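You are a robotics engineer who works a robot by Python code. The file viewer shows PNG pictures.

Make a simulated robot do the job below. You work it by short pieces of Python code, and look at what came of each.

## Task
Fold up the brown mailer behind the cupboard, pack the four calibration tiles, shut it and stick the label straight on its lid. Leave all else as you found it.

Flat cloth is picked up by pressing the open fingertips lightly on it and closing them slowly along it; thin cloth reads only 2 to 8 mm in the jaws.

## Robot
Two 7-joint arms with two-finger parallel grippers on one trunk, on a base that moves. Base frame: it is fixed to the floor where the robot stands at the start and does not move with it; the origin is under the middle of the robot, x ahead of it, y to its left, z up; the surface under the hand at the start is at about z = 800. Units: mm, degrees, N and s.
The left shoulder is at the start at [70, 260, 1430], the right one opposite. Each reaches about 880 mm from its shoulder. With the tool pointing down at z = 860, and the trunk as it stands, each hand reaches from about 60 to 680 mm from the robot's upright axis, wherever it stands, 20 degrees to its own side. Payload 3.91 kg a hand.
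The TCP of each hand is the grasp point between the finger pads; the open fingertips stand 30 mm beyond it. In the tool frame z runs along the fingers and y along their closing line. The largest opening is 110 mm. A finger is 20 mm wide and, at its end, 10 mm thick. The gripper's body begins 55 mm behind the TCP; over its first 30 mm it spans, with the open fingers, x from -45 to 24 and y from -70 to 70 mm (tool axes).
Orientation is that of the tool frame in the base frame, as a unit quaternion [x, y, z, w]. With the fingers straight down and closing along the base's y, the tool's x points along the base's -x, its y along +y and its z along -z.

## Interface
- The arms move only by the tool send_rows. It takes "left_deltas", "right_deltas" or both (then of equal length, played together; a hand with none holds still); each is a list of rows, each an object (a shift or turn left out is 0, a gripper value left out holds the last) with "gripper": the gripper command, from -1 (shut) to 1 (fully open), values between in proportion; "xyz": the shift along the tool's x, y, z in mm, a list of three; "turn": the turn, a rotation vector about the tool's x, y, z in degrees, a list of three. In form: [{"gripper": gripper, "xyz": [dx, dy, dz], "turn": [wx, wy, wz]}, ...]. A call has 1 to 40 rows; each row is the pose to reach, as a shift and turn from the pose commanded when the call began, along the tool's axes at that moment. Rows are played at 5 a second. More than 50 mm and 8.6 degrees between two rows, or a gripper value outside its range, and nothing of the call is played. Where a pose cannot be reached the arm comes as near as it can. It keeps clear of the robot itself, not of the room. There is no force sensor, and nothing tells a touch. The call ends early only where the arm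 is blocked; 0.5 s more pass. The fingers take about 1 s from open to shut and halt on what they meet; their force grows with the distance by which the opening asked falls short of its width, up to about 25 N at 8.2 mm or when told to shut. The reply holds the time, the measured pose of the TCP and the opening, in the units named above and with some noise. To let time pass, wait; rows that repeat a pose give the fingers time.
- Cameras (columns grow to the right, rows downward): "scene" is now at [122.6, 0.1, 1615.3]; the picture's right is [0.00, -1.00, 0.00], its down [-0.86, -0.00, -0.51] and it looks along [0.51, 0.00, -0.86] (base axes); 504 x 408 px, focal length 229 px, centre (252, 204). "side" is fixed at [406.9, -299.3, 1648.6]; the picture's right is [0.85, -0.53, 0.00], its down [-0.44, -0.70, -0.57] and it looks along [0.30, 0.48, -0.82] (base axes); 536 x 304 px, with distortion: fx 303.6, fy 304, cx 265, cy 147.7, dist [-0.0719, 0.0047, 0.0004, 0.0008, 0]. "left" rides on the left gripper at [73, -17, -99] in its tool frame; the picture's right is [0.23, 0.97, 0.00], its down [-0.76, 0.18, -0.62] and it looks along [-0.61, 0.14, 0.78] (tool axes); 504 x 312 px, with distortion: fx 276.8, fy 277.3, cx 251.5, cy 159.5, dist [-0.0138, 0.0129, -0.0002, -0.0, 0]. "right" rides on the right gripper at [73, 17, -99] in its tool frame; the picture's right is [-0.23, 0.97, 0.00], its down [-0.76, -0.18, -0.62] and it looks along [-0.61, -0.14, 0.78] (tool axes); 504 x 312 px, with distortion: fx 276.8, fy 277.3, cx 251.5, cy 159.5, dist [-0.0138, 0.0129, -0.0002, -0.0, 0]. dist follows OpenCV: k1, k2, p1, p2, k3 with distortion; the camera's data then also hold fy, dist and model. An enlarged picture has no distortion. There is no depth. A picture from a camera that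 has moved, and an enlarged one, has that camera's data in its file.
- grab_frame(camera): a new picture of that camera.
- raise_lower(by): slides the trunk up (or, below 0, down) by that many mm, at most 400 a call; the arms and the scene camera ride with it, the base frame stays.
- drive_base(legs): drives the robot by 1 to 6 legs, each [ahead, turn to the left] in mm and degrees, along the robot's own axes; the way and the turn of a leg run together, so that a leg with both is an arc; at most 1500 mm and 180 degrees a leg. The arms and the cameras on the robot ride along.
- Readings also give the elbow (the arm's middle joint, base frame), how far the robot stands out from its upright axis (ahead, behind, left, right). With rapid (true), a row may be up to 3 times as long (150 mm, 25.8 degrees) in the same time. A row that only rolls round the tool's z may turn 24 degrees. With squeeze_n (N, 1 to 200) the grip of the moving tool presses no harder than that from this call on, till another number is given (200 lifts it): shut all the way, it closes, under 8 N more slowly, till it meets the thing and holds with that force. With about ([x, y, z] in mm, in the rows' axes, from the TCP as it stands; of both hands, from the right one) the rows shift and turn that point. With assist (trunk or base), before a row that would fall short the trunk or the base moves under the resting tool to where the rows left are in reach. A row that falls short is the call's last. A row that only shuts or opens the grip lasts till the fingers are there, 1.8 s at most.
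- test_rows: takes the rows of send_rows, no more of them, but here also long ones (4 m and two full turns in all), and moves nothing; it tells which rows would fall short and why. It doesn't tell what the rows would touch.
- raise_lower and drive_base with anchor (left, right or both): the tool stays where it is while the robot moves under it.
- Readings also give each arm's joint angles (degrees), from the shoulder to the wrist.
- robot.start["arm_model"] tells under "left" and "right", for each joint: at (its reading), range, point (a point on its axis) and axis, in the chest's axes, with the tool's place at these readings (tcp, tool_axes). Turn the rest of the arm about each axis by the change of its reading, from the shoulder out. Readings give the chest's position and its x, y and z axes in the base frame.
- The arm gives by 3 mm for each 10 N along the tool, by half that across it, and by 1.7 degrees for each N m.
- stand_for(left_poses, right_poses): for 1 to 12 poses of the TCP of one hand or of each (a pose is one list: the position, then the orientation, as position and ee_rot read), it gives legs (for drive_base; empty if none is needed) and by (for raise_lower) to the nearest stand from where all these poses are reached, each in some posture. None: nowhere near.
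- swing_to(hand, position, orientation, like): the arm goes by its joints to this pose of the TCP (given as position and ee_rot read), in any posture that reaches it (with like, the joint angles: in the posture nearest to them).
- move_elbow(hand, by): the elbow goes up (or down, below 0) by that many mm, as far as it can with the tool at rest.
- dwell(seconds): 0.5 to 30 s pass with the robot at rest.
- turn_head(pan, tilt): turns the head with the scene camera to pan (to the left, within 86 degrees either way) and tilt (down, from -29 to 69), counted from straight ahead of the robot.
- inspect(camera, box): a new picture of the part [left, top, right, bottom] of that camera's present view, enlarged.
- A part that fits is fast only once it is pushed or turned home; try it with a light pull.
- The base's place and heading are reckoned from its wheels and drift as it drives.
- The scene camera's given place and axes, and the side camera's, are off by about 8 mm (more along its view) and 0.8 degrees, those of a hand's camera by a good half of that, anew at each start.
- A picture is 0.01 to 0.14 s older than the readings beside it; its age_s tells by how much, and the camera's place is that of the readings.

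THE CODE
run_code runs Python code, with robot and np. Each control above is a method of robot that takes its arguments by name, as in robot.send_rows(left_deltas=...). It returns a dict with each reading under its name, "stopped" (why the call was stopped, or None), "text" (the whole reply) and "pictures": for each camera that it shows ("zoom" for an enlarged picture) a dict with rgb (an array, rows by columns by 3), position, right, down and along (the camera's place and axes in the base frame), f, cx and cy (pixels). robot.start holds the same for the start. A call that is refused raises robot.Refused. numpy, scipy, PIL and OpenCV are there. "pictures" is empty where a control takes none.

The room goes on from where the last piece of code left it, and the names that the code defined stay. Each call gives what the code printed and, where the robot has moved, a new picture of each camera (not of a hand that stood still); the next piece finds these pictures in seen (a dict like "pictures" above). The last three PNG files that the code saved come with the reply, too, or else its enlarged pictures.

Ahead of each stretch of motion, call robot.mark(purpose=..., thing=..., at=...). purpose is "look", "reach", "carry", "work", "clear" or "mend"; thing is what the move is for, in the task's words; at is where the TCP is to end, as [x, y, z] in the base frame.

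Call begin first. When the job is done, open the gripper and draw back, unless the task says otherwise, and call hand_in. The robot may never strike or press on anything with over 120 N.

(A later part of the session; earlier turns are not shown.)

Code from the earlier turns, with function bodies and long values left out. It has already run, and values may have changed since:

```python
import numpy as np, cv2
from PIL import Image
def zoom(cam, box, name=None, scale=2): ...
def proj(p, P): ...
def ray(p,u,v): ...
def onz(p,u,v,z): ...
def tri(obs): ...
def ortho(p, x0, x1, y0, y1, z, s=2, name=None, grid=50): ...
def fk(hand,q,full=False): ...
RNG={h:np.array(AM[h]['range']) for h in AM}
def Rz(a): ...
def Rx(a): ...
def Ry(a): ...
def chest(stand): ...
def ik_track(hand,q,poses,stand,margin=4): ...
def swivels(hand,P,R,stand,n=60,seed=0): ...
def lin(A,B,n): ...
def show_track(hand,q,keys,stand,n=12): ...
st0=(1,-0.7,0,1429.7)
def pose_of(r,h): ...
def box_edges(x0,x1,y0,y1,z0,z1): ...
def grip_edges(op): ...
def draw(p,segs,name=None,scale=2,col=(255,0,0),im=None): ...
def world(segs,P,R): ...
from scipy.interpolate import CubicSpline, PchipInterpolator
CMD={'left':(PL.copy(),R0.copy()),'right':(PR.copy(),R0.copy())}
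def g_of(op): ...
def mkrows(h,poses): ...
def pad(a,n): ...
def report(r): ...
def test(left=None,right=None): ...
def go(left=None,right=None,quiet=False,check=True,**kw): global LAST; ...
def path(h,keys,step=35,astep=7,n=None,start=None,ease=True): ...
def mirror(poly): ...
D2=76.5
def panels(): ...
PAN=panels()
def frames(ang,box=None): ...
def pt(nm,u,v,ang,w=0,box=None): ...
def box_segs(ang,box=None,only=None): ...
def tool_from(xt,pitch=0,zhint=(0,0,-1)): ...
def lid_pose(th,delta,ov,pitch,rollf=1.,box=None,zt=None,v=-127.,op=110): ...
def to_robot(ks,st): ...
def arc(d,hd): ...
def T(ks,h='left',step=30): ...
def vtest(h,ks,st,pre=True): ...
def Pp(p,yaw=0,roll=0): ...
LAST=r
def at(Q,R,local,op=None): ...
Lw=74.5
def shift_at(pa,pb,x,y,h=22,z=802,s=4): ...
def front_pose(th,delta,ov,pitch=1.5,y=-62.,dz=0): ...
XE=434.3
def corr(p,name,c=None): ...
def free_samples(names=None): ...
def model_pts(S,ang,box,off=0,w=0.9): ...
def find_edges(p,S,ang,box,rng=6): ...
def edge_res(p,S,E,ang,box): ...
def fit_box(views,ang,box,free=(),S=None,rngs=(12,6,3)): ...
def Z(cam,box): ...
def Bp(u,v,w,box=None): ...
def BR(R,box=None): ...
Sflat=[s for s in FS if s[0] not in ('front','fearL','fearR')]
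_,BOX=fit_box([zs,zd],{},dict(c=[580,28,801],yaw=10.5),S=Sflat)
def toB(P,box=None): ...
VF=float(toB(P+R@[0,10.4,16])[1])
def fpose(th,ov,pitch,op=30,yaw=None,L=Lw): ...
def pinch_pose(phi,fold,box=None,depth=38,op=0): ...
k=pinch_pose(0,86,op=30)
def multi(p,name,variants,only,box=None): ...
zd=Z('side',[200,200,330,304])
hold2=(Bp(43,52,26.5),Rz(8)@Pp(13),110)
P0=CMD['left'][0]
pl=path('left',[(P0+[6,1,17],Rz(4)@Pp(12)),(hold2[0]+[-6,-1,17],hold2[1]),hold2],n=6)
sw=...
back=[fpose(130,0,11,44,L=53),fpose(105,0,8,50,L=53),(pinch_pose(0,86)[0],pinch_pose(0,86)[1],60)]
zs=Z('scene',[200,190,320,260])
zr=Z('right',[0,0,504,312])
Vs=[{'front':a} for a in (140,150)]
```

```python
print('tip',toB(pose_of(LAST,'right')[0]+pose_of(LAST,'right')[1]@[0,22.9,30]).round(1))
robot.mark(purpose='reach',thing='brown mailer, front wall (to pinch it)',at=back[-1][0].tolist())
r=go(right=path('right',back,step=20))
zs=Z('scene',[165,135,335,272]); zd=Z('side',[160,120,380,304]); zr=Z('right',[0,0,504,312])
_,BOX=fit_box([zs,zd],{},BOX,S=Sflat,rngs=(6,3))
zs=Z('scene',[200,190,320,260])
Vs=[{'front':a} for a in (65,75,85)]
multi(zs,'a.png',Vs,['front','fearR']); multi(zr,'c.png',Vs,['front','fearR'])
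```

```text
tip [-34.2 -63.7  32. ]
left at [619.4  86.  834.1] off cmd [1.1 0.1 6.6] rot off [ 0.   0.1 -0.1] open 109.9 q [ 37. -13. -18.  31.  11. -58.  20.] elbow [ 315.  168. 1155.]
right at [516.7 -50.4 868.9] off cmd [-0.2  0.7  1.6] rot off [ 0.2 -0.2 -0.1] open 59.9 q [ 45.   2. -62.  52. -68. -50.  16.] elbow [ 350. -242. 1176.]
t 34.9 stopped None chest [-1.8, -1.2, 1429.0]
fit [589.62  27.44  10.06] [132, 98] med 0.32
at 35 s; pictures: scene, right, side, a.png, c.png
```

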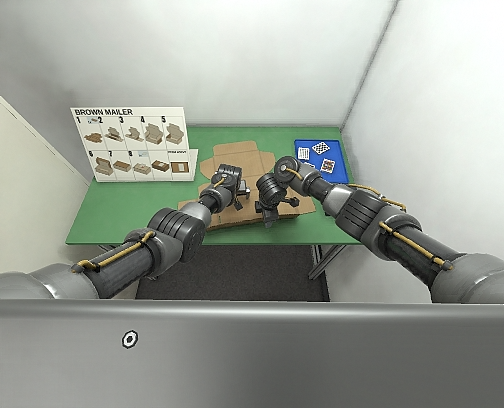

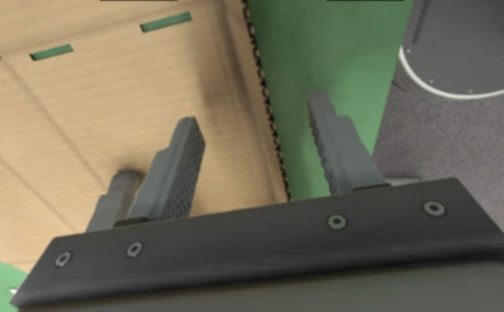

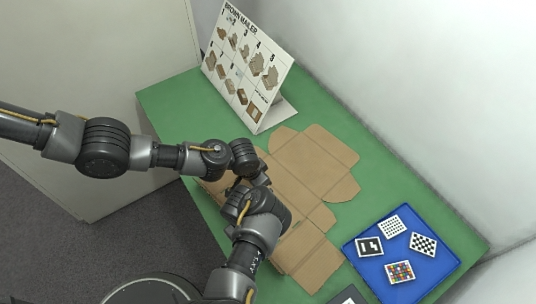

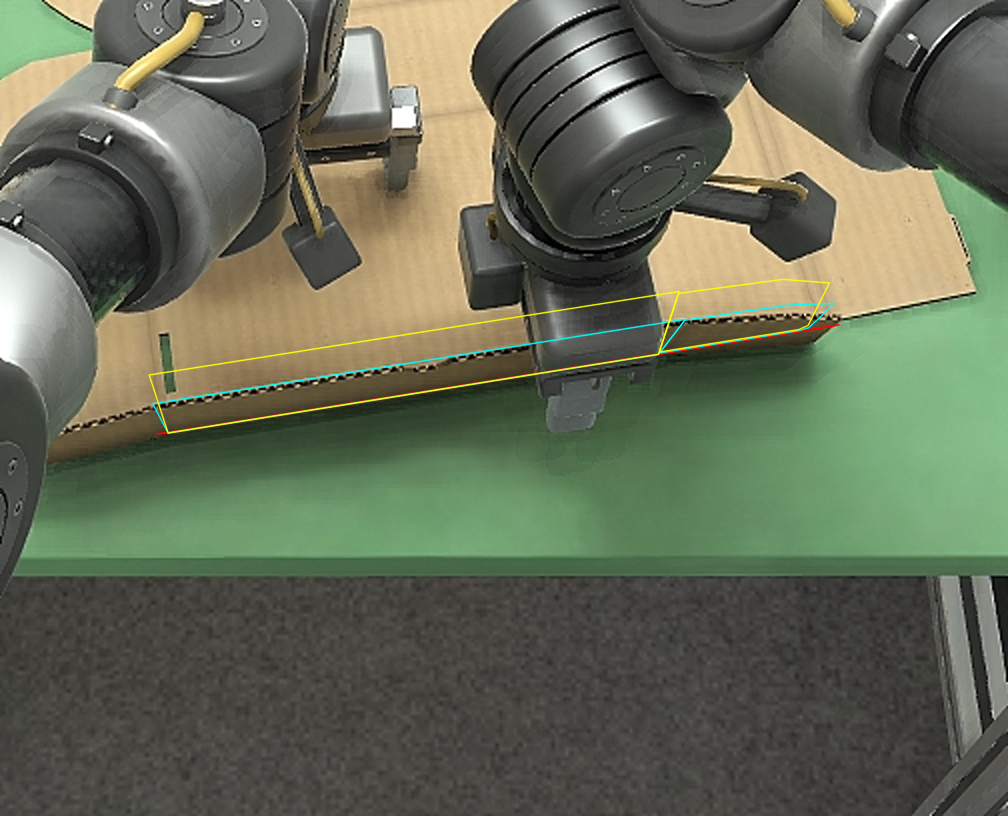

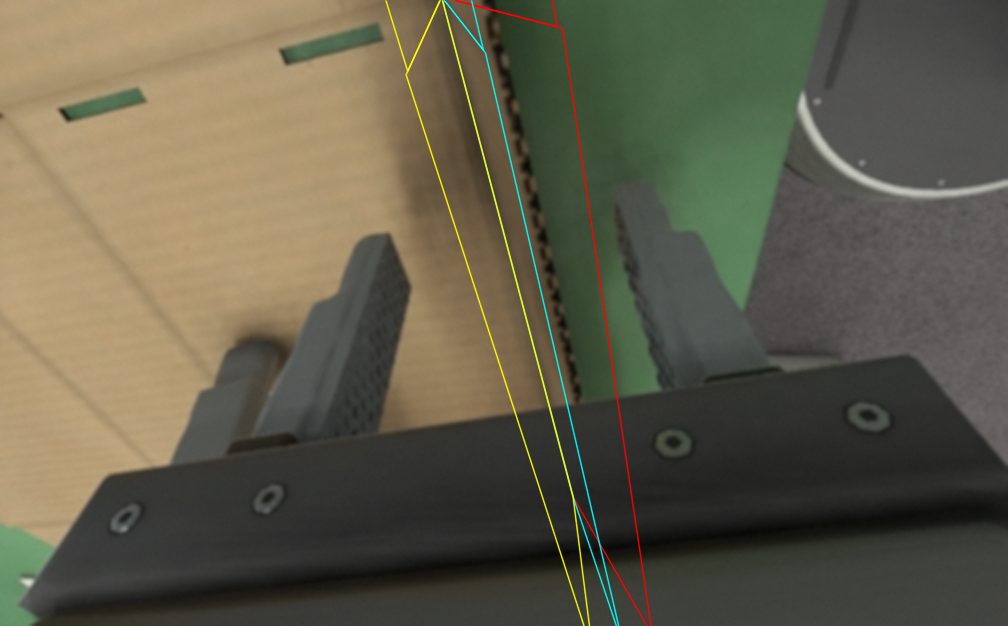

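```python
VF=float(toB(CMD['right'][0])[1]); print('VF',VF)
def mkbox(x,y,yaw,z=801.): return dict(c=np.array([x,y,z],float),yaw=yaw)
way=[(589.6,27.4,10.06),(505,18,11),(432,0,24),(408,-14,45),(428,-24,68),(504,-30,90)]
Tw=np.r_[0,np.cumsum([max(np.hypot(b[0]-a[0],b[1]-a[1])/30,abs(b[2]-a[2])/6) for a,b in zip(way,way[1:])])]
fw=PchipInterpolator(Tw,np.array(way))
def dist_rect(p,x0,x1,y0,y1): return np.hypot(np.maximum(np.maximum(x0-p[:,0],p[:,0]-x1),0),np.maximum(np.maximum(y0-p[:,1],p[:,1]-y1),0)).min()
def outline(ang,box): return np.array([a+(b-a)*t for a,b in box_segs(ang,box) for t in np.linspace(0,1,8)])
for t in np.linspace(0,Tw[-1],14):
    w=fw(t); o=outline({'front':73},mkbox(*w))
    print(w.round(0),'card %.0f disp %.0f tray %.0f minx %.0f'%(dist_rect(o,716,910,262,700),dist_rect(o,548,668,-400,-286),dist_rect(o,708,975,-425,-196),o[:,0].min()))
BS=mkbox(*way[-1])
rot=[pinch_pose(0,74,mkbox(*fw(t),z=802.5)) for t in np.linspace(0,Tw[-1],22)]
holdR=(Bp(-58,VF,25,BS),BR(Pp(0,90),BS),86)
print('R',test(right=rot+[holdR]))
def side_tool(gam,yawoff=0,box=None):
    # points along -v, gam below level, camera up; tool +y/-y across the crease
    return BR(Rz(-90+yawoff)@Pp(90-gam),box)
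def back_pose(th,gam,r=58,vt=91,gap=0,box=None):
    t=np.radians(th); R=side_tool(gam,0,box); n=np.array([np.sin(t),-np.cos(t)])   # outward normal of the wall in (u,w)
    h=abs(n[0])*5+abs(n[1])*10*np.cos(np.radians(gam))+1+gap
    c=np.array([D2+r*np.cos(t),r*np.sin(t)])+n*h
    return at(Bp(c[0],vt,c[1],box),R,[0,-60,30],110)
print(side_tool(0,0,BS).round(2))
Lsw=[back_pose(0,15,vt=215,gap=-85,box=BS),back_pose(0,-4,vt=200,gap=6,box=BS),back_pose(0,-4,gap=4,box=BS)]+[back_pose(th,g,box=BS) for th,g in [(20,0),(45,5),(70,8),(90,10),(110,18),(135,28),(165,35)]]
for k in Lsw: print(k[0].round(0),(k[0]-190*k[1][:,2]).round(0))
up=(np.array([590,110,925.]),Pp(20))
print('L',test(left=[up]+Lsw))
```

```text
VF -64.63822234783727
[590.  27.  10.] card 16 disp 31 tray 1 minx 465
[552.  24.  10.] card 18 disp 28 tray 38 minx 427
[515.  19.  11.] card 21 disp 29 tray 61 minx 388
[474.  12.  14.] card 28 disp 33 tray 83 minx 338
[437.   2.  22.] card 31 disp 34 tray 102 minx 268
[422.  -5.  29.] card 19 disp 30 tray 90 minx 226
[412. -10.  37.] card 38 disp 26 tray 75 minx 190
[408. -14.  45.] card 46 disp 28 tray 68 minx 165
[411. -18.  52.] card 41 disp 45 tray 67 minx 150
[417. -21.  60.] card 35 disp 66 tray 65 minx 145
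[427. -24.  67.] card 57 disp 92 tray 49 minx 147
[443. -26.  75.] card 80 disp 121 tray 35 minx 160
[470. -28.  82.] card 60 disp 140 tray 62 minx 189
[504. -30.  90.] card 44 disp 158 tray 75 minx 227
R every row is in reach
[[-0.  0.  1.]
 [ 0.  1.  0.]
 [-1.  0. -0.]]
[260. 165. 883.] [ 76. 165. 932.]
[274. 165. 782.] [ 85. 165. 769.]
[383. 165. 784.] [194. 165. 771.]
[383. 165. 809.] [193. 165. 809.]
[383. 156. 836.] [194. 156. 853.]
[383. 135. 857.] [195. 135. 883.]
[383. 112. 864.] [196. 112. 897.]
[384.  95. 868.] [204.  95. 927.]
[387.  73. 864.] [219.  73. 953.]
[388.  53. 843.] [233.  53. 952.]
L left hand would fall short: row 3 (row 3: the arm would meet the robot's body; short by 15.0 mm and 3.0 degrees; another posture of the arm reaches the last pose; with assist the robot looks for a place from which the rows are in reach)
at 35 s; pictures: scene, side
```

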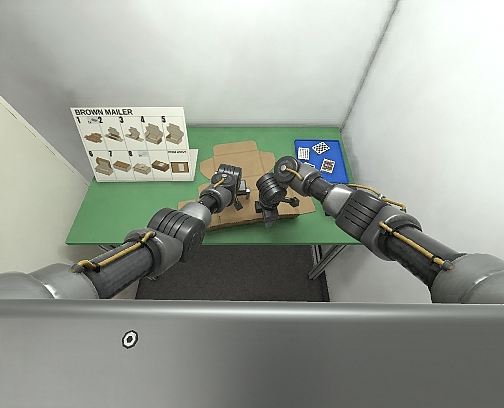

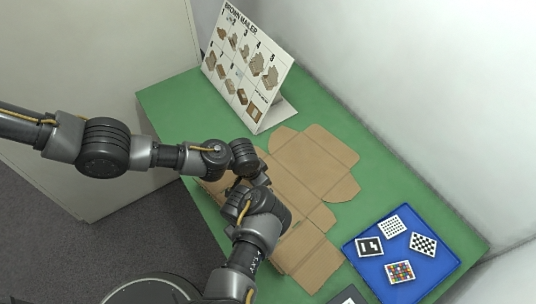

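```python
S=corr(seen['side'],'side'); 
print([ (x,proj(S,[x,0,800]).round(0)) for x in (60,100,140,180)])
def tipL(x,z,gam,yawoff=0,y=105):
    return at([x,y,z],side_tool(gam,yawoff,BS),[0,-60,30],110)
for yo in (0,-8,-15):
    app=[tipL(300,850,40,yo,115),tipL(298,785,28,yo,110),tipL(350,766,12,yo/2)]
    Lsw=[back_pose(0,-3,gap=4,box=BS)]+[back_pose(th,g,box=BS) for th,g in [(20,0),(45,5),(70,8),(90,10),(110,18),(135,28),(165,35)]]
    print(yo,test(left=[up]+app+Lsw))
im=Z('side',[0,200,260,304]); draw(im,box_edges(-100,140,-150,150,795,805),'a.png')
```

```text
[(60, array([[ 90., 319.]])), (100, array([[104., 310.]])), (140, array([[119., 302.]])), (180, array([[133., 293.]]))]
0 left hand would fall short: row 5 (row 5: the arm would meet the robot's body; short by 27.0 mm and 6.0 degrees; another posture of the arm reaches the last pose; with assist the robot looks for a place from which the rows are in reach)
-8 every row is in reach
-15 every row is in reach
at 35 s; pictures: scene, side, a.png
```

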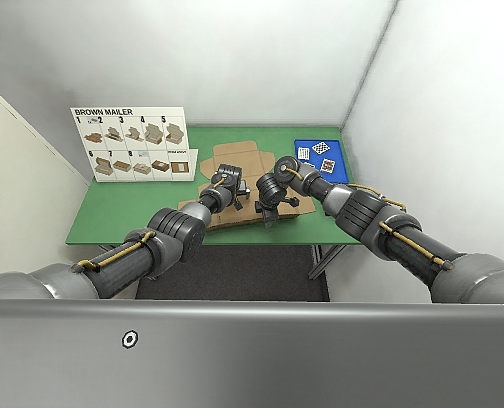

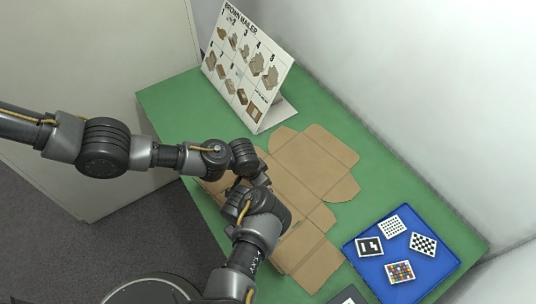

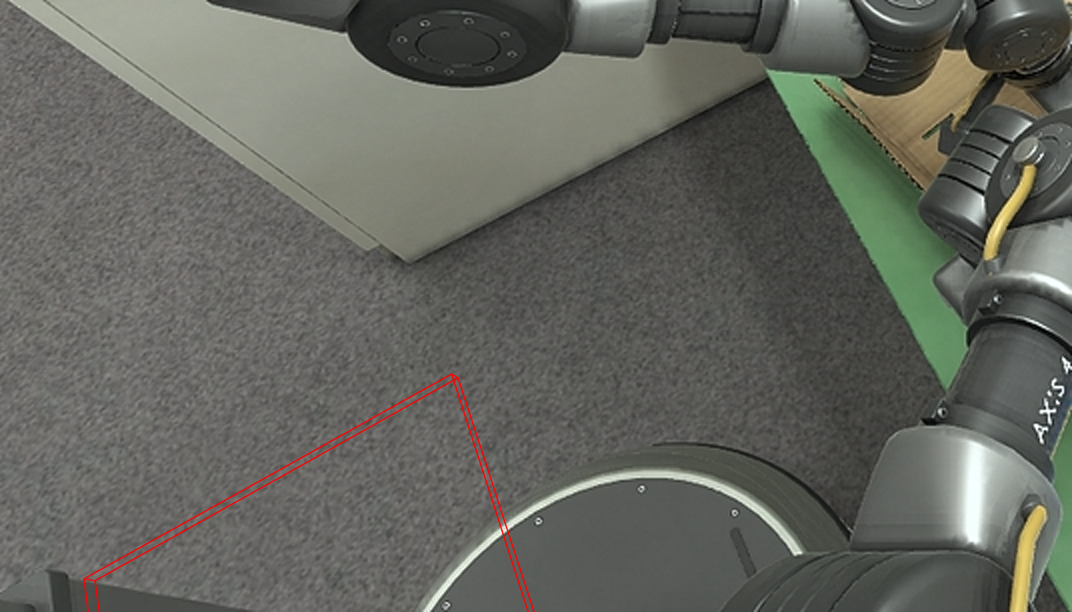

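```python
k=pinch_pose(0,74)
robot.mark(purpose='reach',thing='brown mailer, front wall (pinch)',at=k[0].tolist())
r=go(right=path('right',[(k[0],k[1],25)],n=3)+[(k[0],k[1],0)])
zr=Z('right',[150,0,400,220]); draw(zr,box_segs({'front':74},only=['front','base']),'a.png')
```

```text
left at [619.5  86.  834.1] off cmd [1.2 0.1 6.6] rot off [ 0.  -0.  -0.1] open 109.9 q [ 37. -13. -18.  31.  11. -58.  20.] elbow [ 315.  168. 1155.]
right at [506.4 -52.8 865.8] off cmd [-1.1 -0.   0.9] rot off [-0.2 -0.1  0.4] open 2.6 q [ 40.   9. -68.  70. -54. -56.  16.] elbow [ 326. -292. 1151.]
t 37.0 stopped None chest [-1.8, -1.1, 1429.0]
at 37 s; pictures: scene, right, side, a.png
```

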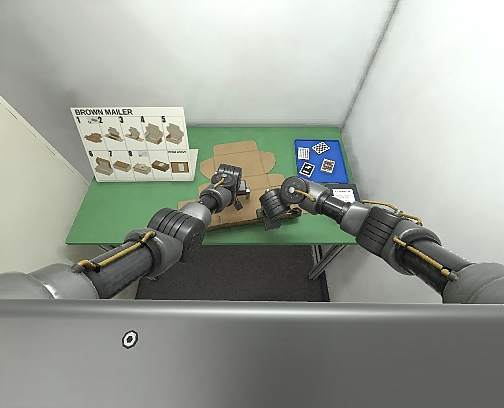

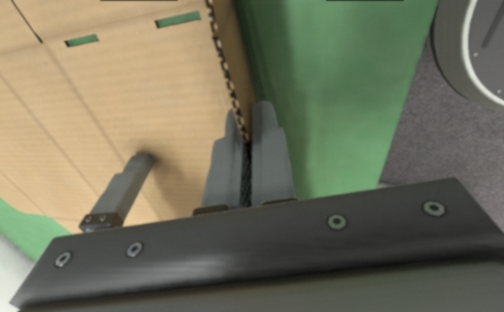

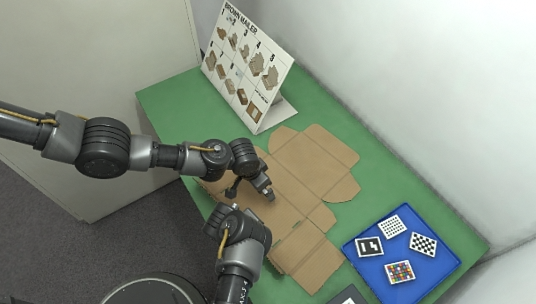

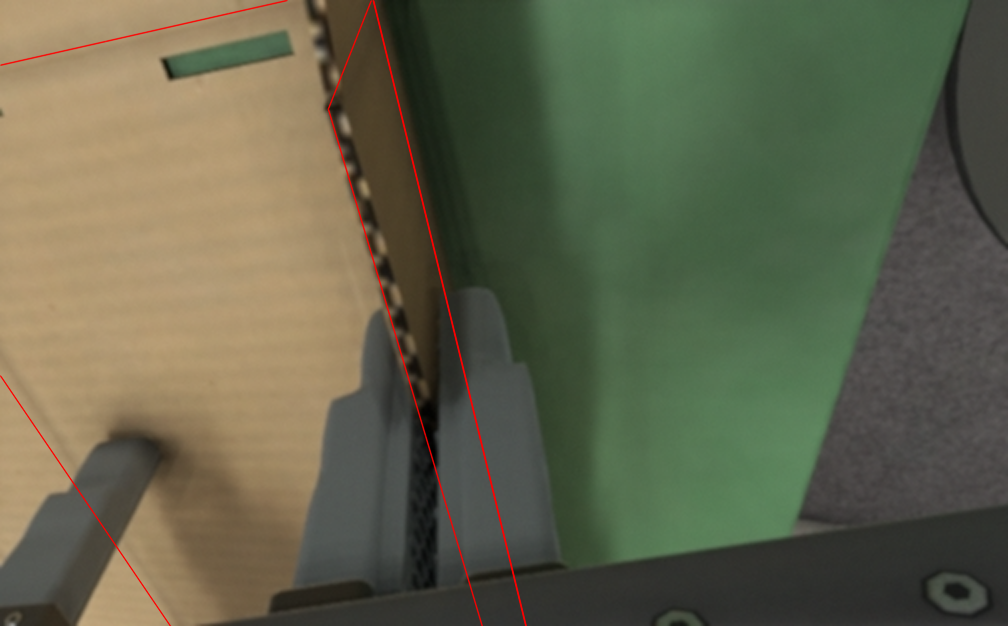

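```python
o=ik_track('right',LAST['right_joint angles'],[k[:2] for k in rot],st0); print([int(k[1][1]) for k in o], o[-1][0].round(0))
preL=tipL(305,895,42,-12,120)
P0=CMD['left'][0]
pl=path('left',[(P0+[-4,2,30],CMD['left'][1]),(np.array([590,115,930.]),Pp(20)),preL],n=22)
pr=[(CMD['right'][0],CMD['right'][1],0)]*2+rot[1:]
pl=pad(pl,len(pr))
print(test(left=pl,right=pr))
robot.mark(purpose='carry',thing='brown mailer, turn it so the back wall overhangs',at=rot[-1][0].tolist())
r=go(left=pl[:10],right=pr[:10])
```

```text
[-294, -303, -312, -321, -330, -347, -367, -384, -396, -406, -414, -419, -422, -423, -421, -418, -412, -403, -390, -371, -344, -305] [ 58.  11. -88.  45. -56.  -4. -63.]
every row is in reach
left at [549.3 136.5 933.7] off cmd [0.1 1.5 3.9] rot off [ 0.2 -0.1 -0. ] open 109.9 q [ 12.   2. -25.  91.  14. -76.   9.] elbow [ 179.  257. 1069.]
right at [ 370.8 -105.4  865.9] off cmd [-0.2  1.4 -0.5] rot off [-0.  -0.1  0.1] open 2.5 q [ 32.  26. -75. 100. -56. -59.  13.] elbow [ 266. -396. 1134.]
t 39.5 stopped None chest [-0.6, -0.3, 1431.6]
at 39 s; pictures: scene, right, left, side
```

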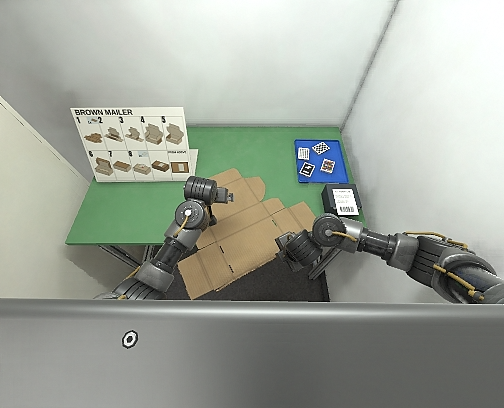

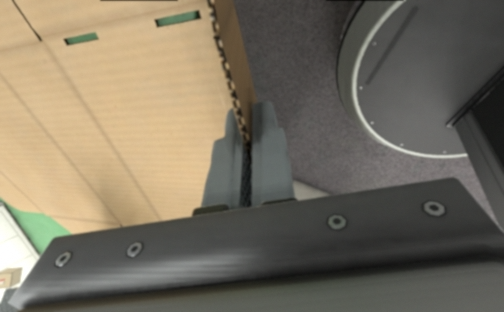

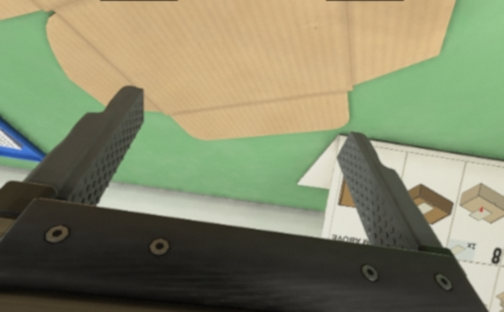

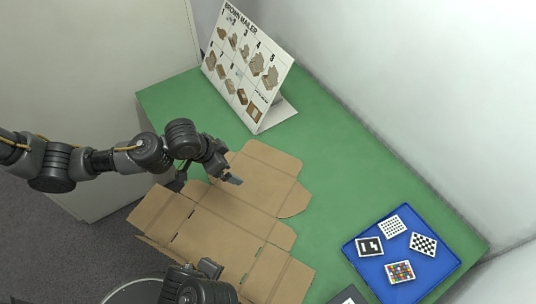

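```python
print(LAST['stands out'])
a=Z('scene',[320,0,420,150]); b=Z('side',[440,180,536,304]); c=Z('scene',[300,235,370,305])
for p,n in ((a,'a.png'),(b,'b.png'),(c,'c.png')): Image.fromarray(cv2.resize(p['rgb'],None,fx=2,fy=2,interpolation=cv2.INTER_CUBIC)).save(n)
```

```text
[576.0, 284.0, 326.0, 467.0]
at 39 s; pictures: a.png, b.png, c.png
```

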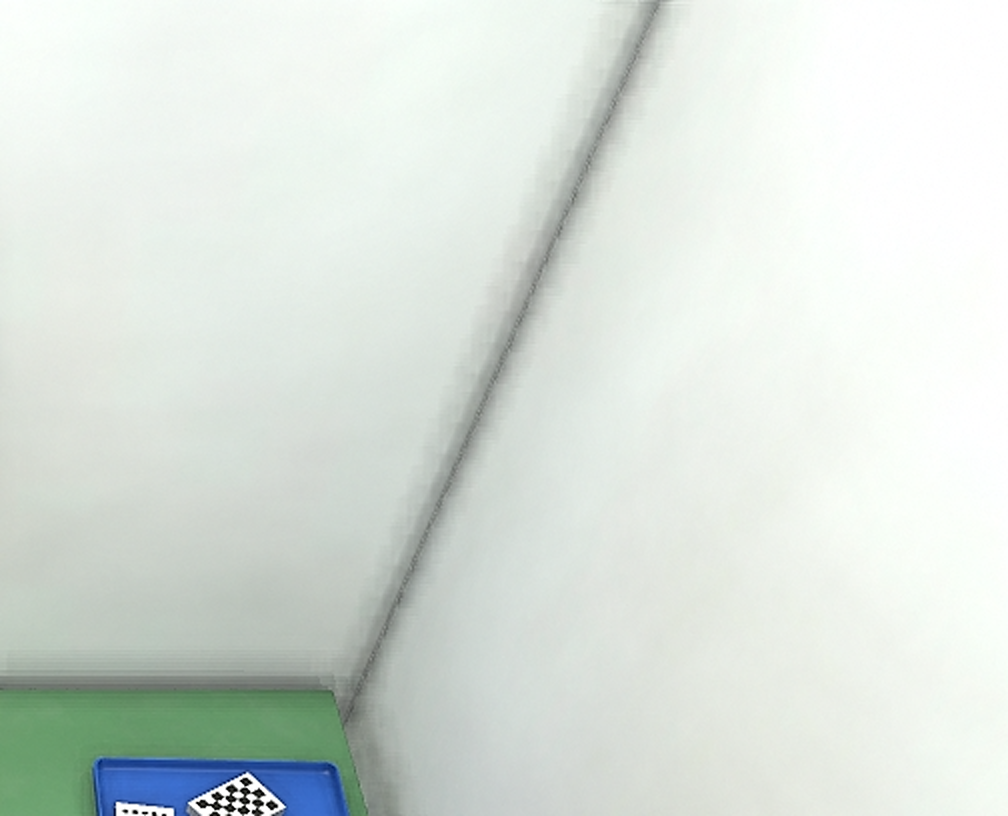

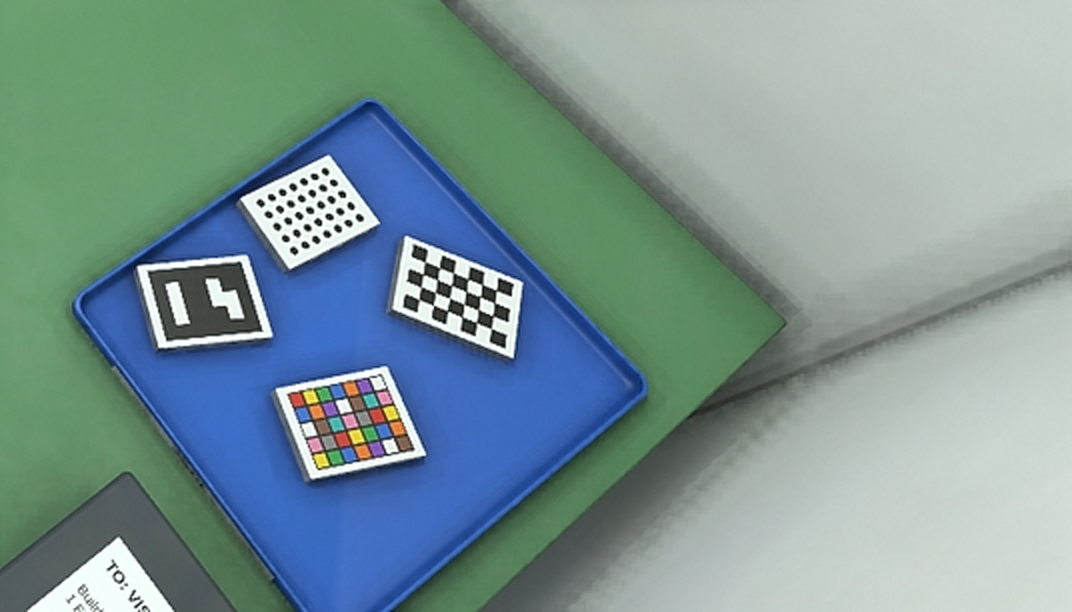

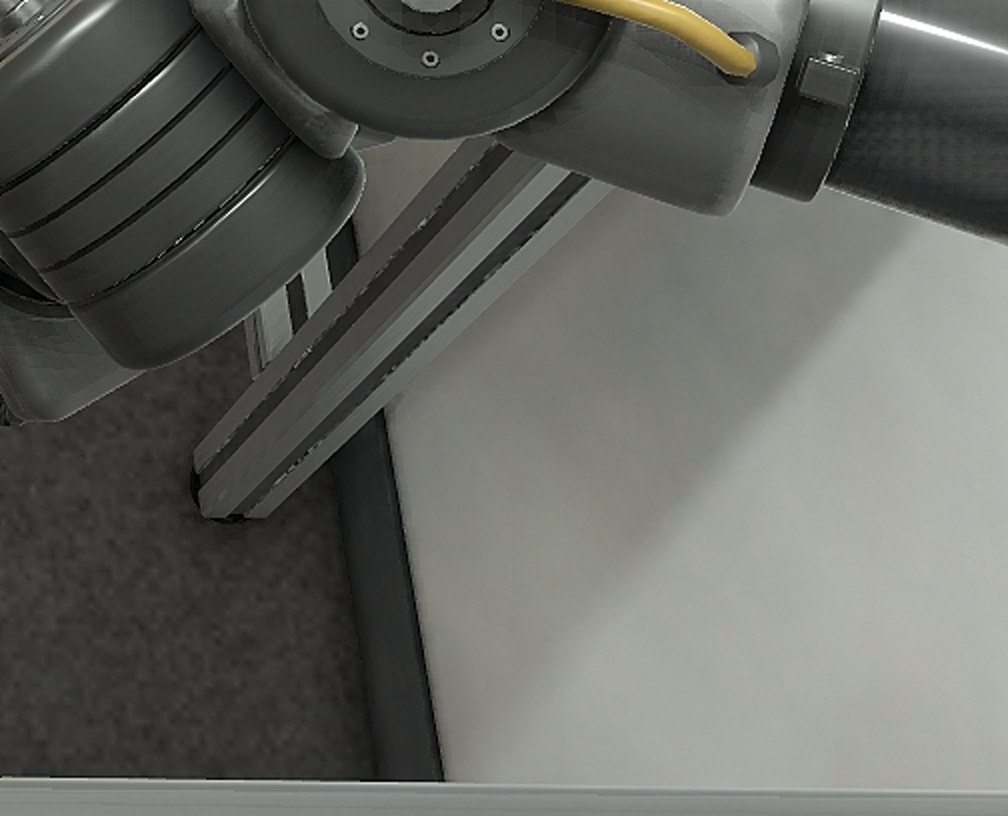

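```python
def plane(p,a_,b_):
    n=np.cross(ray(p,a_[0]/2,a_[1]/2),ray(p,b_[0]/2,b_[1]/2)); n/=np.linalg.norm(n); return n,n@p['position']
n1,d1=plane(a,(660,2),(348,715)); n2,d2=plane(b,(700,412),(1068,266))
for z in (800,1000,1200): print(z,np.linalg.solve(np.array([n1[:2],n2[:2]]),np.array([d1-n1[2]*z,d2-n2[2]*z])).round(1))
print('skirting foot',onz(c,376/2,775/2,0).round(1),onz(c,334/2,480/2,0).round(1))
for h in (60,80,100): print(h,onz(c,443/2,775/2,h).round(1),onz(c,387/2,415/2,h).round(1))
print('table corner',onz(a,332/2,690/2,800).round(1),onz(b,788/2,323/2,800).round(1))
```

```text
800 [1079.9 -476.2]
1000 [1081.7 -477. ]
1200 [1083.4 -477.9]
skirting foot [ 328.3 -470.9    0. ] [ 490.7 -471.9    0. ]
60 [ 320.8 -489.6   60. ] [ 514.  -490.5   60. ]
80 [ 318.3 -483.2   80. ] [ 509.  -484.1   80. ]
100 [ 315.8 -476.9  100. ] [ 504.  -477.7  100. ]
table corner [1064.3 -442.7  800. ] [1065.7 -446.   800. ]
at 39 s; pictures: none, as the robot has not moved
```

```python
def self_motion(hand,q,P,R,stand,dirn,steps=40,dq=4):
    c,Rc=chest(stand); q=np.array(q,float); out=[]; prev=None
    for i in range(steps):
        tcp,Rt,pts,axs=fk(hand,q,True); J=np.r_[np.cross(axs,tcp-pts).T,200*axs.T]; nvec=np.linalg.svd(J)[2][-1]
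        if prev is None:
            e0=pts[3][2]; e1=fk(hand,q+nvec,True)[2][3][2]; nvec*=np.sign(e1-e0)*dirn
        elif nvec@prev<0: nvec=-nvec
        prev=nvec; qn=q+dq*nvec
        if (qn<RNG[hand][:,0]+3).any() or (qn>RNG[hand][:,1]-3).any(): break
        o=ik_track(hand,qn,[(P,R)],stand,margin=2)[-1]; q=o[0]; out.append(o)
    return out
qR=LAST['right_joint angles']; P,R=CMD['right']
for dirn in (1,-1):
    for o in self_motion('right',qR,P,R,st0,dirn)[2::4]:
        t=ik_track('right',o[0],[k[:2] for k in pr[10:]]+[holdR[:2]],st0)
        print(dirn,o[0].round(0),o[1].round(0),'-> min elbow y',int(min(k[1][1] for k in t)),'maxerr',round(max(k[2] for k in t),1),t[-1][0].round(0))
```

```text
1 [ 37.  26. -84. 101. -55. -57.  19.] [ 289. -397. 1150.] -> min elbow y -423 maxerr 0.0 [  58.  -15. -141.   14.  -45.   26.  -36.]
1 [ 45.  25. -95. 101. -51. -54.  26.] [ 320. -392. 1175.] -> min elbow y -418 maxerr 0.0 [  58.  -15. -141.   14.  -45.   26.  -36.]
1 [  52.   23. -106.  102.  -47.  -51.   33.] [ 349. -381. 1201.] -> min elbow y -407 maxerr 0.1 [  59.  -15. -141.   15.  -45.   25.  -35.]
1 [  59.   20. -117.  102.  -42.  -48.   40.] [ 376. -362. 1228.] -> min elbow y -388 maxerr 0.1 [  60.  -13. -143.   21.  -43.   24.  -31.]
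1 [  65.   15. -128.  103.  -37.  -45.   47.] [ 399. -337. 1255.] -> min elbow y -361 maxerr 0.0 [  60.  -13. -143.   21.  -43.   25.  -31.]
1 [  70.   10. -138.  103.  -31.  -43.   53.] [ 417. -304. 1281.] -> min elbow y -340 maxerr 0.1 [  61.  -13. -143.   21.  -42.   25.  -31.]
-1 [ 26.  25. -67. 100. -59. -62.   8.] [ 240. -392. 1116.] -> min elbow y -420 maxerr 8.5 [  59.   -8. -112.   22.  -53.    2.  -53.]
-1 [ 19.  23. -56. 100. -60. -66.  -1.] [ 207. -382. 1097.] -> min elbow y -410 maxerr 0.1 [  52.  -10.  -50.    7.  -45.  -41. -106.]
-1 [ 13.  20. -46. 100. -60. -69. -10.] [ 174. -367. 1080.] -> min elbow y -395 maxerr 0.1 [  52.   -9.  -50.    7.  -45.  -41. -105.]
-1 [  8.  16. -38. 101. -57. -73. -21.] [ 143. -349. 1068.] -> min elbow y -372 maxerr 0.1 [  52.   -9.  -49.    8.  -45.  -42. -105.]
-1 [  3.  13. -31. 101. -51. -75. -34.] [ 116. -331. 1059.] -> min elbow y -341 maxerr 0.1 [  49.   -7.  -45.   15.  -45.  -48. -107.]
-1 [ -1.  10. -28. 102. -43. -77. -46.] [  94. -315. 1055.] -> min elbow y -308 maxerr 0.1 [  45.   -6.  -37.   23.  -41.  -56. -113.]
-1 [ -3.   8. -25. 103. -34. -78. -58.] [  76. -302. 1052.] -> min elbow y -290 maxerr 0.1 [  41.   -5.  -30.   28.  -35.  -63. -121.]
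-1 [ -5.   6. -25. 103. -24. -79. -70.] [  63. -290. 1051.] -> min elbow y -275 maxerr 0.1 [  39.   -6.  -25.   32.  -30.  -67. -129.]
-1 [ -7.   5. -25. 104. -13. -79. -81.] [  52. -279. 1051.] -> min elbow y -263 maxerr 0.1 [  37.   -7.  -23.   35.  -24.  -69. -135.]
-1 [ -8.   3. -25. 104.  -1. -79. -92.] [  45. -267. 1051.] -> min elbow y -251 maxerr 0.1 [  35.   -8.  -20.   37.  -18.  -71. -142.]
at 39 s; pictures: none, as the robot has not moved
```

```python
robot.mark(purpose='carry',thing='brown mailer, turn it so the back wall overhangs',at=rot[-1][0].tolist())
r=robot.move_elbow(hand='right',by=-76); LAST=r; report(r)
t=ik_track('right',r['right_joint angles'],[k[:2] for k in pr[10:]],st0); print([int(k[1][1]) for k in t])
print(test(left=pl[10:],right=pr[10:]))
assert min(k[1][1] for k in t)>-375
r=go(left=pl[10:],right=pr[10:]); print(r['stands out'])
```

```text
left at [550.6 137.2 932.2] off cmd [1.4 2.2 2.4] rot off [ 0.3 -0.1  0. ] open 109.9 q [ 13.   2. -26.  91.  14. -77.   9.] elbow [ 181.  258. 1068.]
right at [ 370.7 -107.1  866.2] off cmd [-0.3 -0.3 -0.2] rot off [-0.2 -0.1 -0.1] open 2.5 q [  4.  14. -34. 101. -52. -74. -30.] elbow [ 122. -338. 1062.]
t 41.1 stopped None chest [-0.9, 0.6, 1429.4]
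[-337, -340, -343, -347, -349, -351, -351, -349, -346, -339, -329, -314, -290]
every row is in reach
left at [297.4 182.6 916.7] off cmd [ 1.7 -0.7  1.6] rot off [ 0.2 -0.1  0. ] open 109.9 q [-30.  22. -36. 120.  29. -36.   1.] elbow [ -86.  380. 1107.]
right at [ 566.7 -123.2  866. ] off cmd [-1.9  1.6 -0.4] rot off [-0.  -0.2 -0.1] open 2.5 q [ 45.   8. -41.  39. -66. -38. -92.] elbow [ 352. -292. 1175.]
t 44.8 stopped None chest [-0.4, 0.3, 1430.4]
[667.0, 284.0, 459.0, 371.0]
at 45 s; pictures: scene, right, left, side
```

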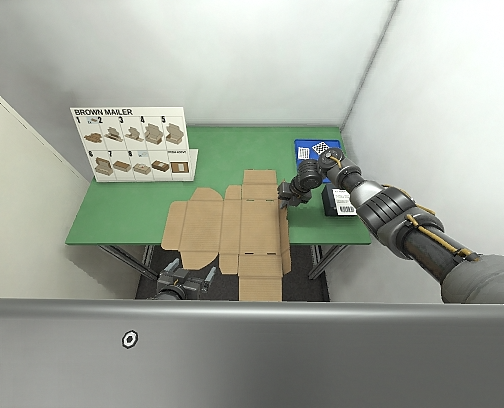

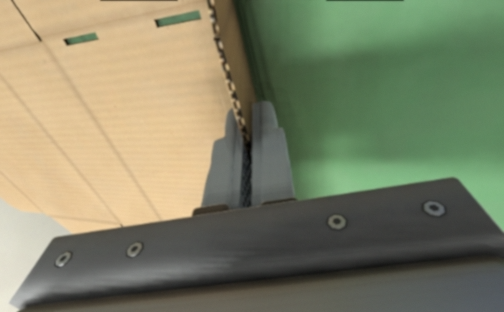

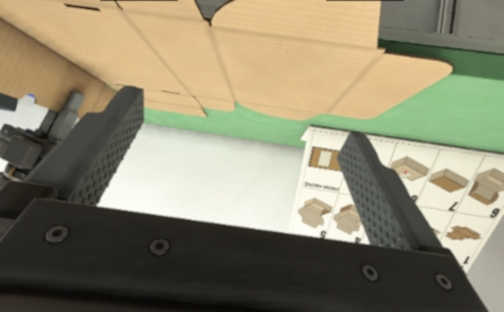

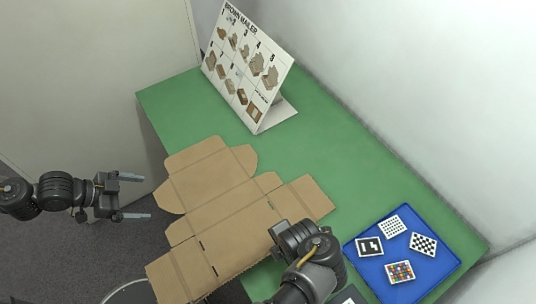

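```python
zs=Z('scene',[150,160,320,300]); zd=Z('side',[135,125,345,304])
A={'front':74}
Sfit=[s for s in Sflat if s[0] not in ('inL','outL','rimL')]
_,BOX=fit_box([zs,zd],A,BS,S=Sfit)
draw(zs,box_segs(A),'a.png'); draw(zd,box_segs(A),'b.png')
```

```text
fit [504.56 -25.45  88.81] [169, 85] med 0.54
at 45 s; pictures: a.png, b.png
```

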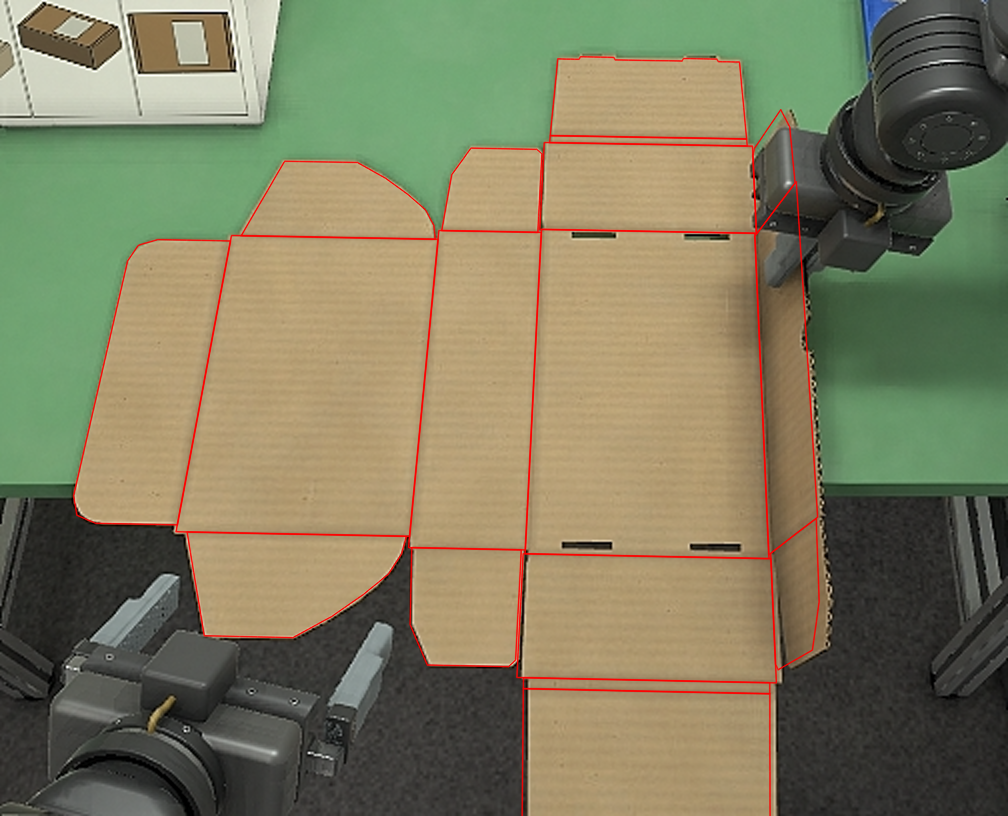

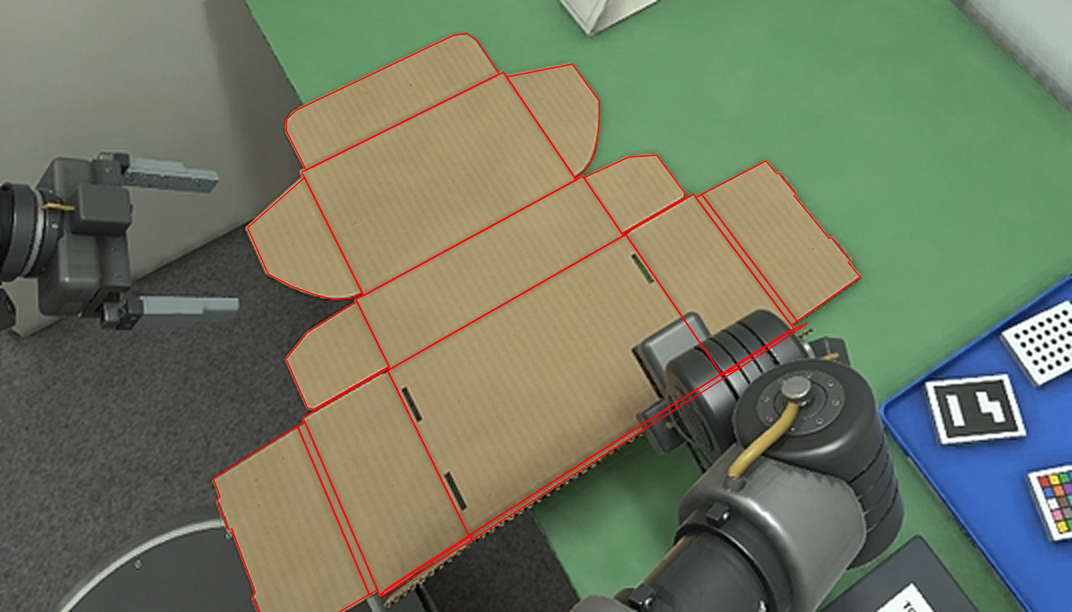

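```python
def hand_boxes(h,op):
    s=op/2; cy=-17 if h=='left' else 17; B={}
    for sg,nm in ((1,'p'),(-1,'m')):
        ys=lambda a,b:tuple(sorted((sg*(s+a),sg*(s+b))))
        B['tip'+nm]=(-10,10,*ys(0,10),8,30); B['fing'+nm]=(-10,10,*ys(0,16),-42,8); B['mount'+nm]=(-13,13,*ys(0,15),-62,-42)
    B['house']=(-24,24,-54,54,-100,-55); B['sidebox']=(-46,-24,-21,21,-112,-76)
    B['cam']=(62,104,cy-21,cy+21,-130,-88); B['stalk']=(24,66,cy*0.6-7,cy*0.6+7,-122,-104)
    B['wrist']=(-38,38,-38,38,-140,-100); B['j6']=(-44,44,-44,44,-232,-140)
    return B
def hand_segs(h,P,R,op): return world([e for b in hand_boxes(h,op).values() for e in box_edges(*b)],P,R)
_PP={}
def panel_pts(nm,step=3):
    if nm not in _PP:
        poly=np.array(PAN[nm][3],np.float32); lo,hi=poly.min(0),poly.max(0)
        g=[(u,v) for u in np.arange(lo[0],hi[0]+.1,step) for v in np.arange(lo[1],hi[1]+.1,step) if cv2.pointPolygonTest(poly,(float(u),float(v)),False)>=0]
        g+=[tuple(a+(b-a)*t) for a,b in zip(poly,np.roll(poly,-1,0)) for t in np.linspace(0,1,int(np.linalg.norm(b-a)/2)+2)]
        _PP[nm]=np.c_[np.array(g),np.zeros(len(g))]
    return _PP[nm]
def sdf_box(q,b):
    c=np.array([b[0]+b[1],b[2]+b[3],b[4]+b[5]])/2; e=np.array([b[1]-b[0],b[3]-b[2],b[5]-b[4]])/2; d=np.abs(q-c)-e
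    return np.linalg.norm(np.maximum(d,0),axis=1)+np.minimum(d.max(1),0)
def clear(h,k,ang,box=None,lim=6,extra=True):
    P,R,op=k; F=frames(ang,box); out=[]; HB=hand_boxes(h,op)
    for nm in PAN:
        q=(panel_pts(nm)@F[nm][0].T+F[nm][1]-P)@R
        for bn,b in HB.items():
            if bn in ('wrist','j6'):
                rr=np.hypot(q[:,0],q[:,1])-(b[1]+3); dz=np.abs(q[:,2]-(b[4]+b[5])/2)-(b[5]-b[4])/2
                d=(np.hypot(np.maximum(rr,0),np.maximum(dz,0))+np.minimum(np.maximum(rr,dz),0)).min()-0.9
            else: d=sdf_box(q,b).min()-0.9
            if d<lim: out.append('%s/%s %.0f'%(bn,nm,d))
    if extra:
        for bn,b in HB.items():
            V=np.array([a+(c-a)*t for a,c in box_edges(*b) for t in (0,.25,.5,.75,1)])@R.T+P
            for on,ob in (('table',(XE,1065,-445,705,775,800)),('disp',(548,668,-402,-286,800,885)),('tray',(708,975,-425,-196,800,815)),('card',(716,910,262,700,800,1090))):
                d=sdf_box(V,ob).min()
                if d<lim: out.append('%s/%s %.0f'%(bn,on,d))
    return out
P,R=pose_of(LAST,'left')
zs=Z('scene',[140,245,225,305]); draw(zs,hand_segs('left',P,R,110),'a.png'); zd=Z('side',[20,160,165,235]); draw(zd,hand_segs('left',P,R,110),'b.png')
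P,R=pose_of(LAST,'right'); zs=Z('scene',[270,150,345,212]); draw(zs,hand_segs('right',P,R,2.5),'c.png')
```

```text
at 45 s; pictures: a.png, b.png, c.png
```

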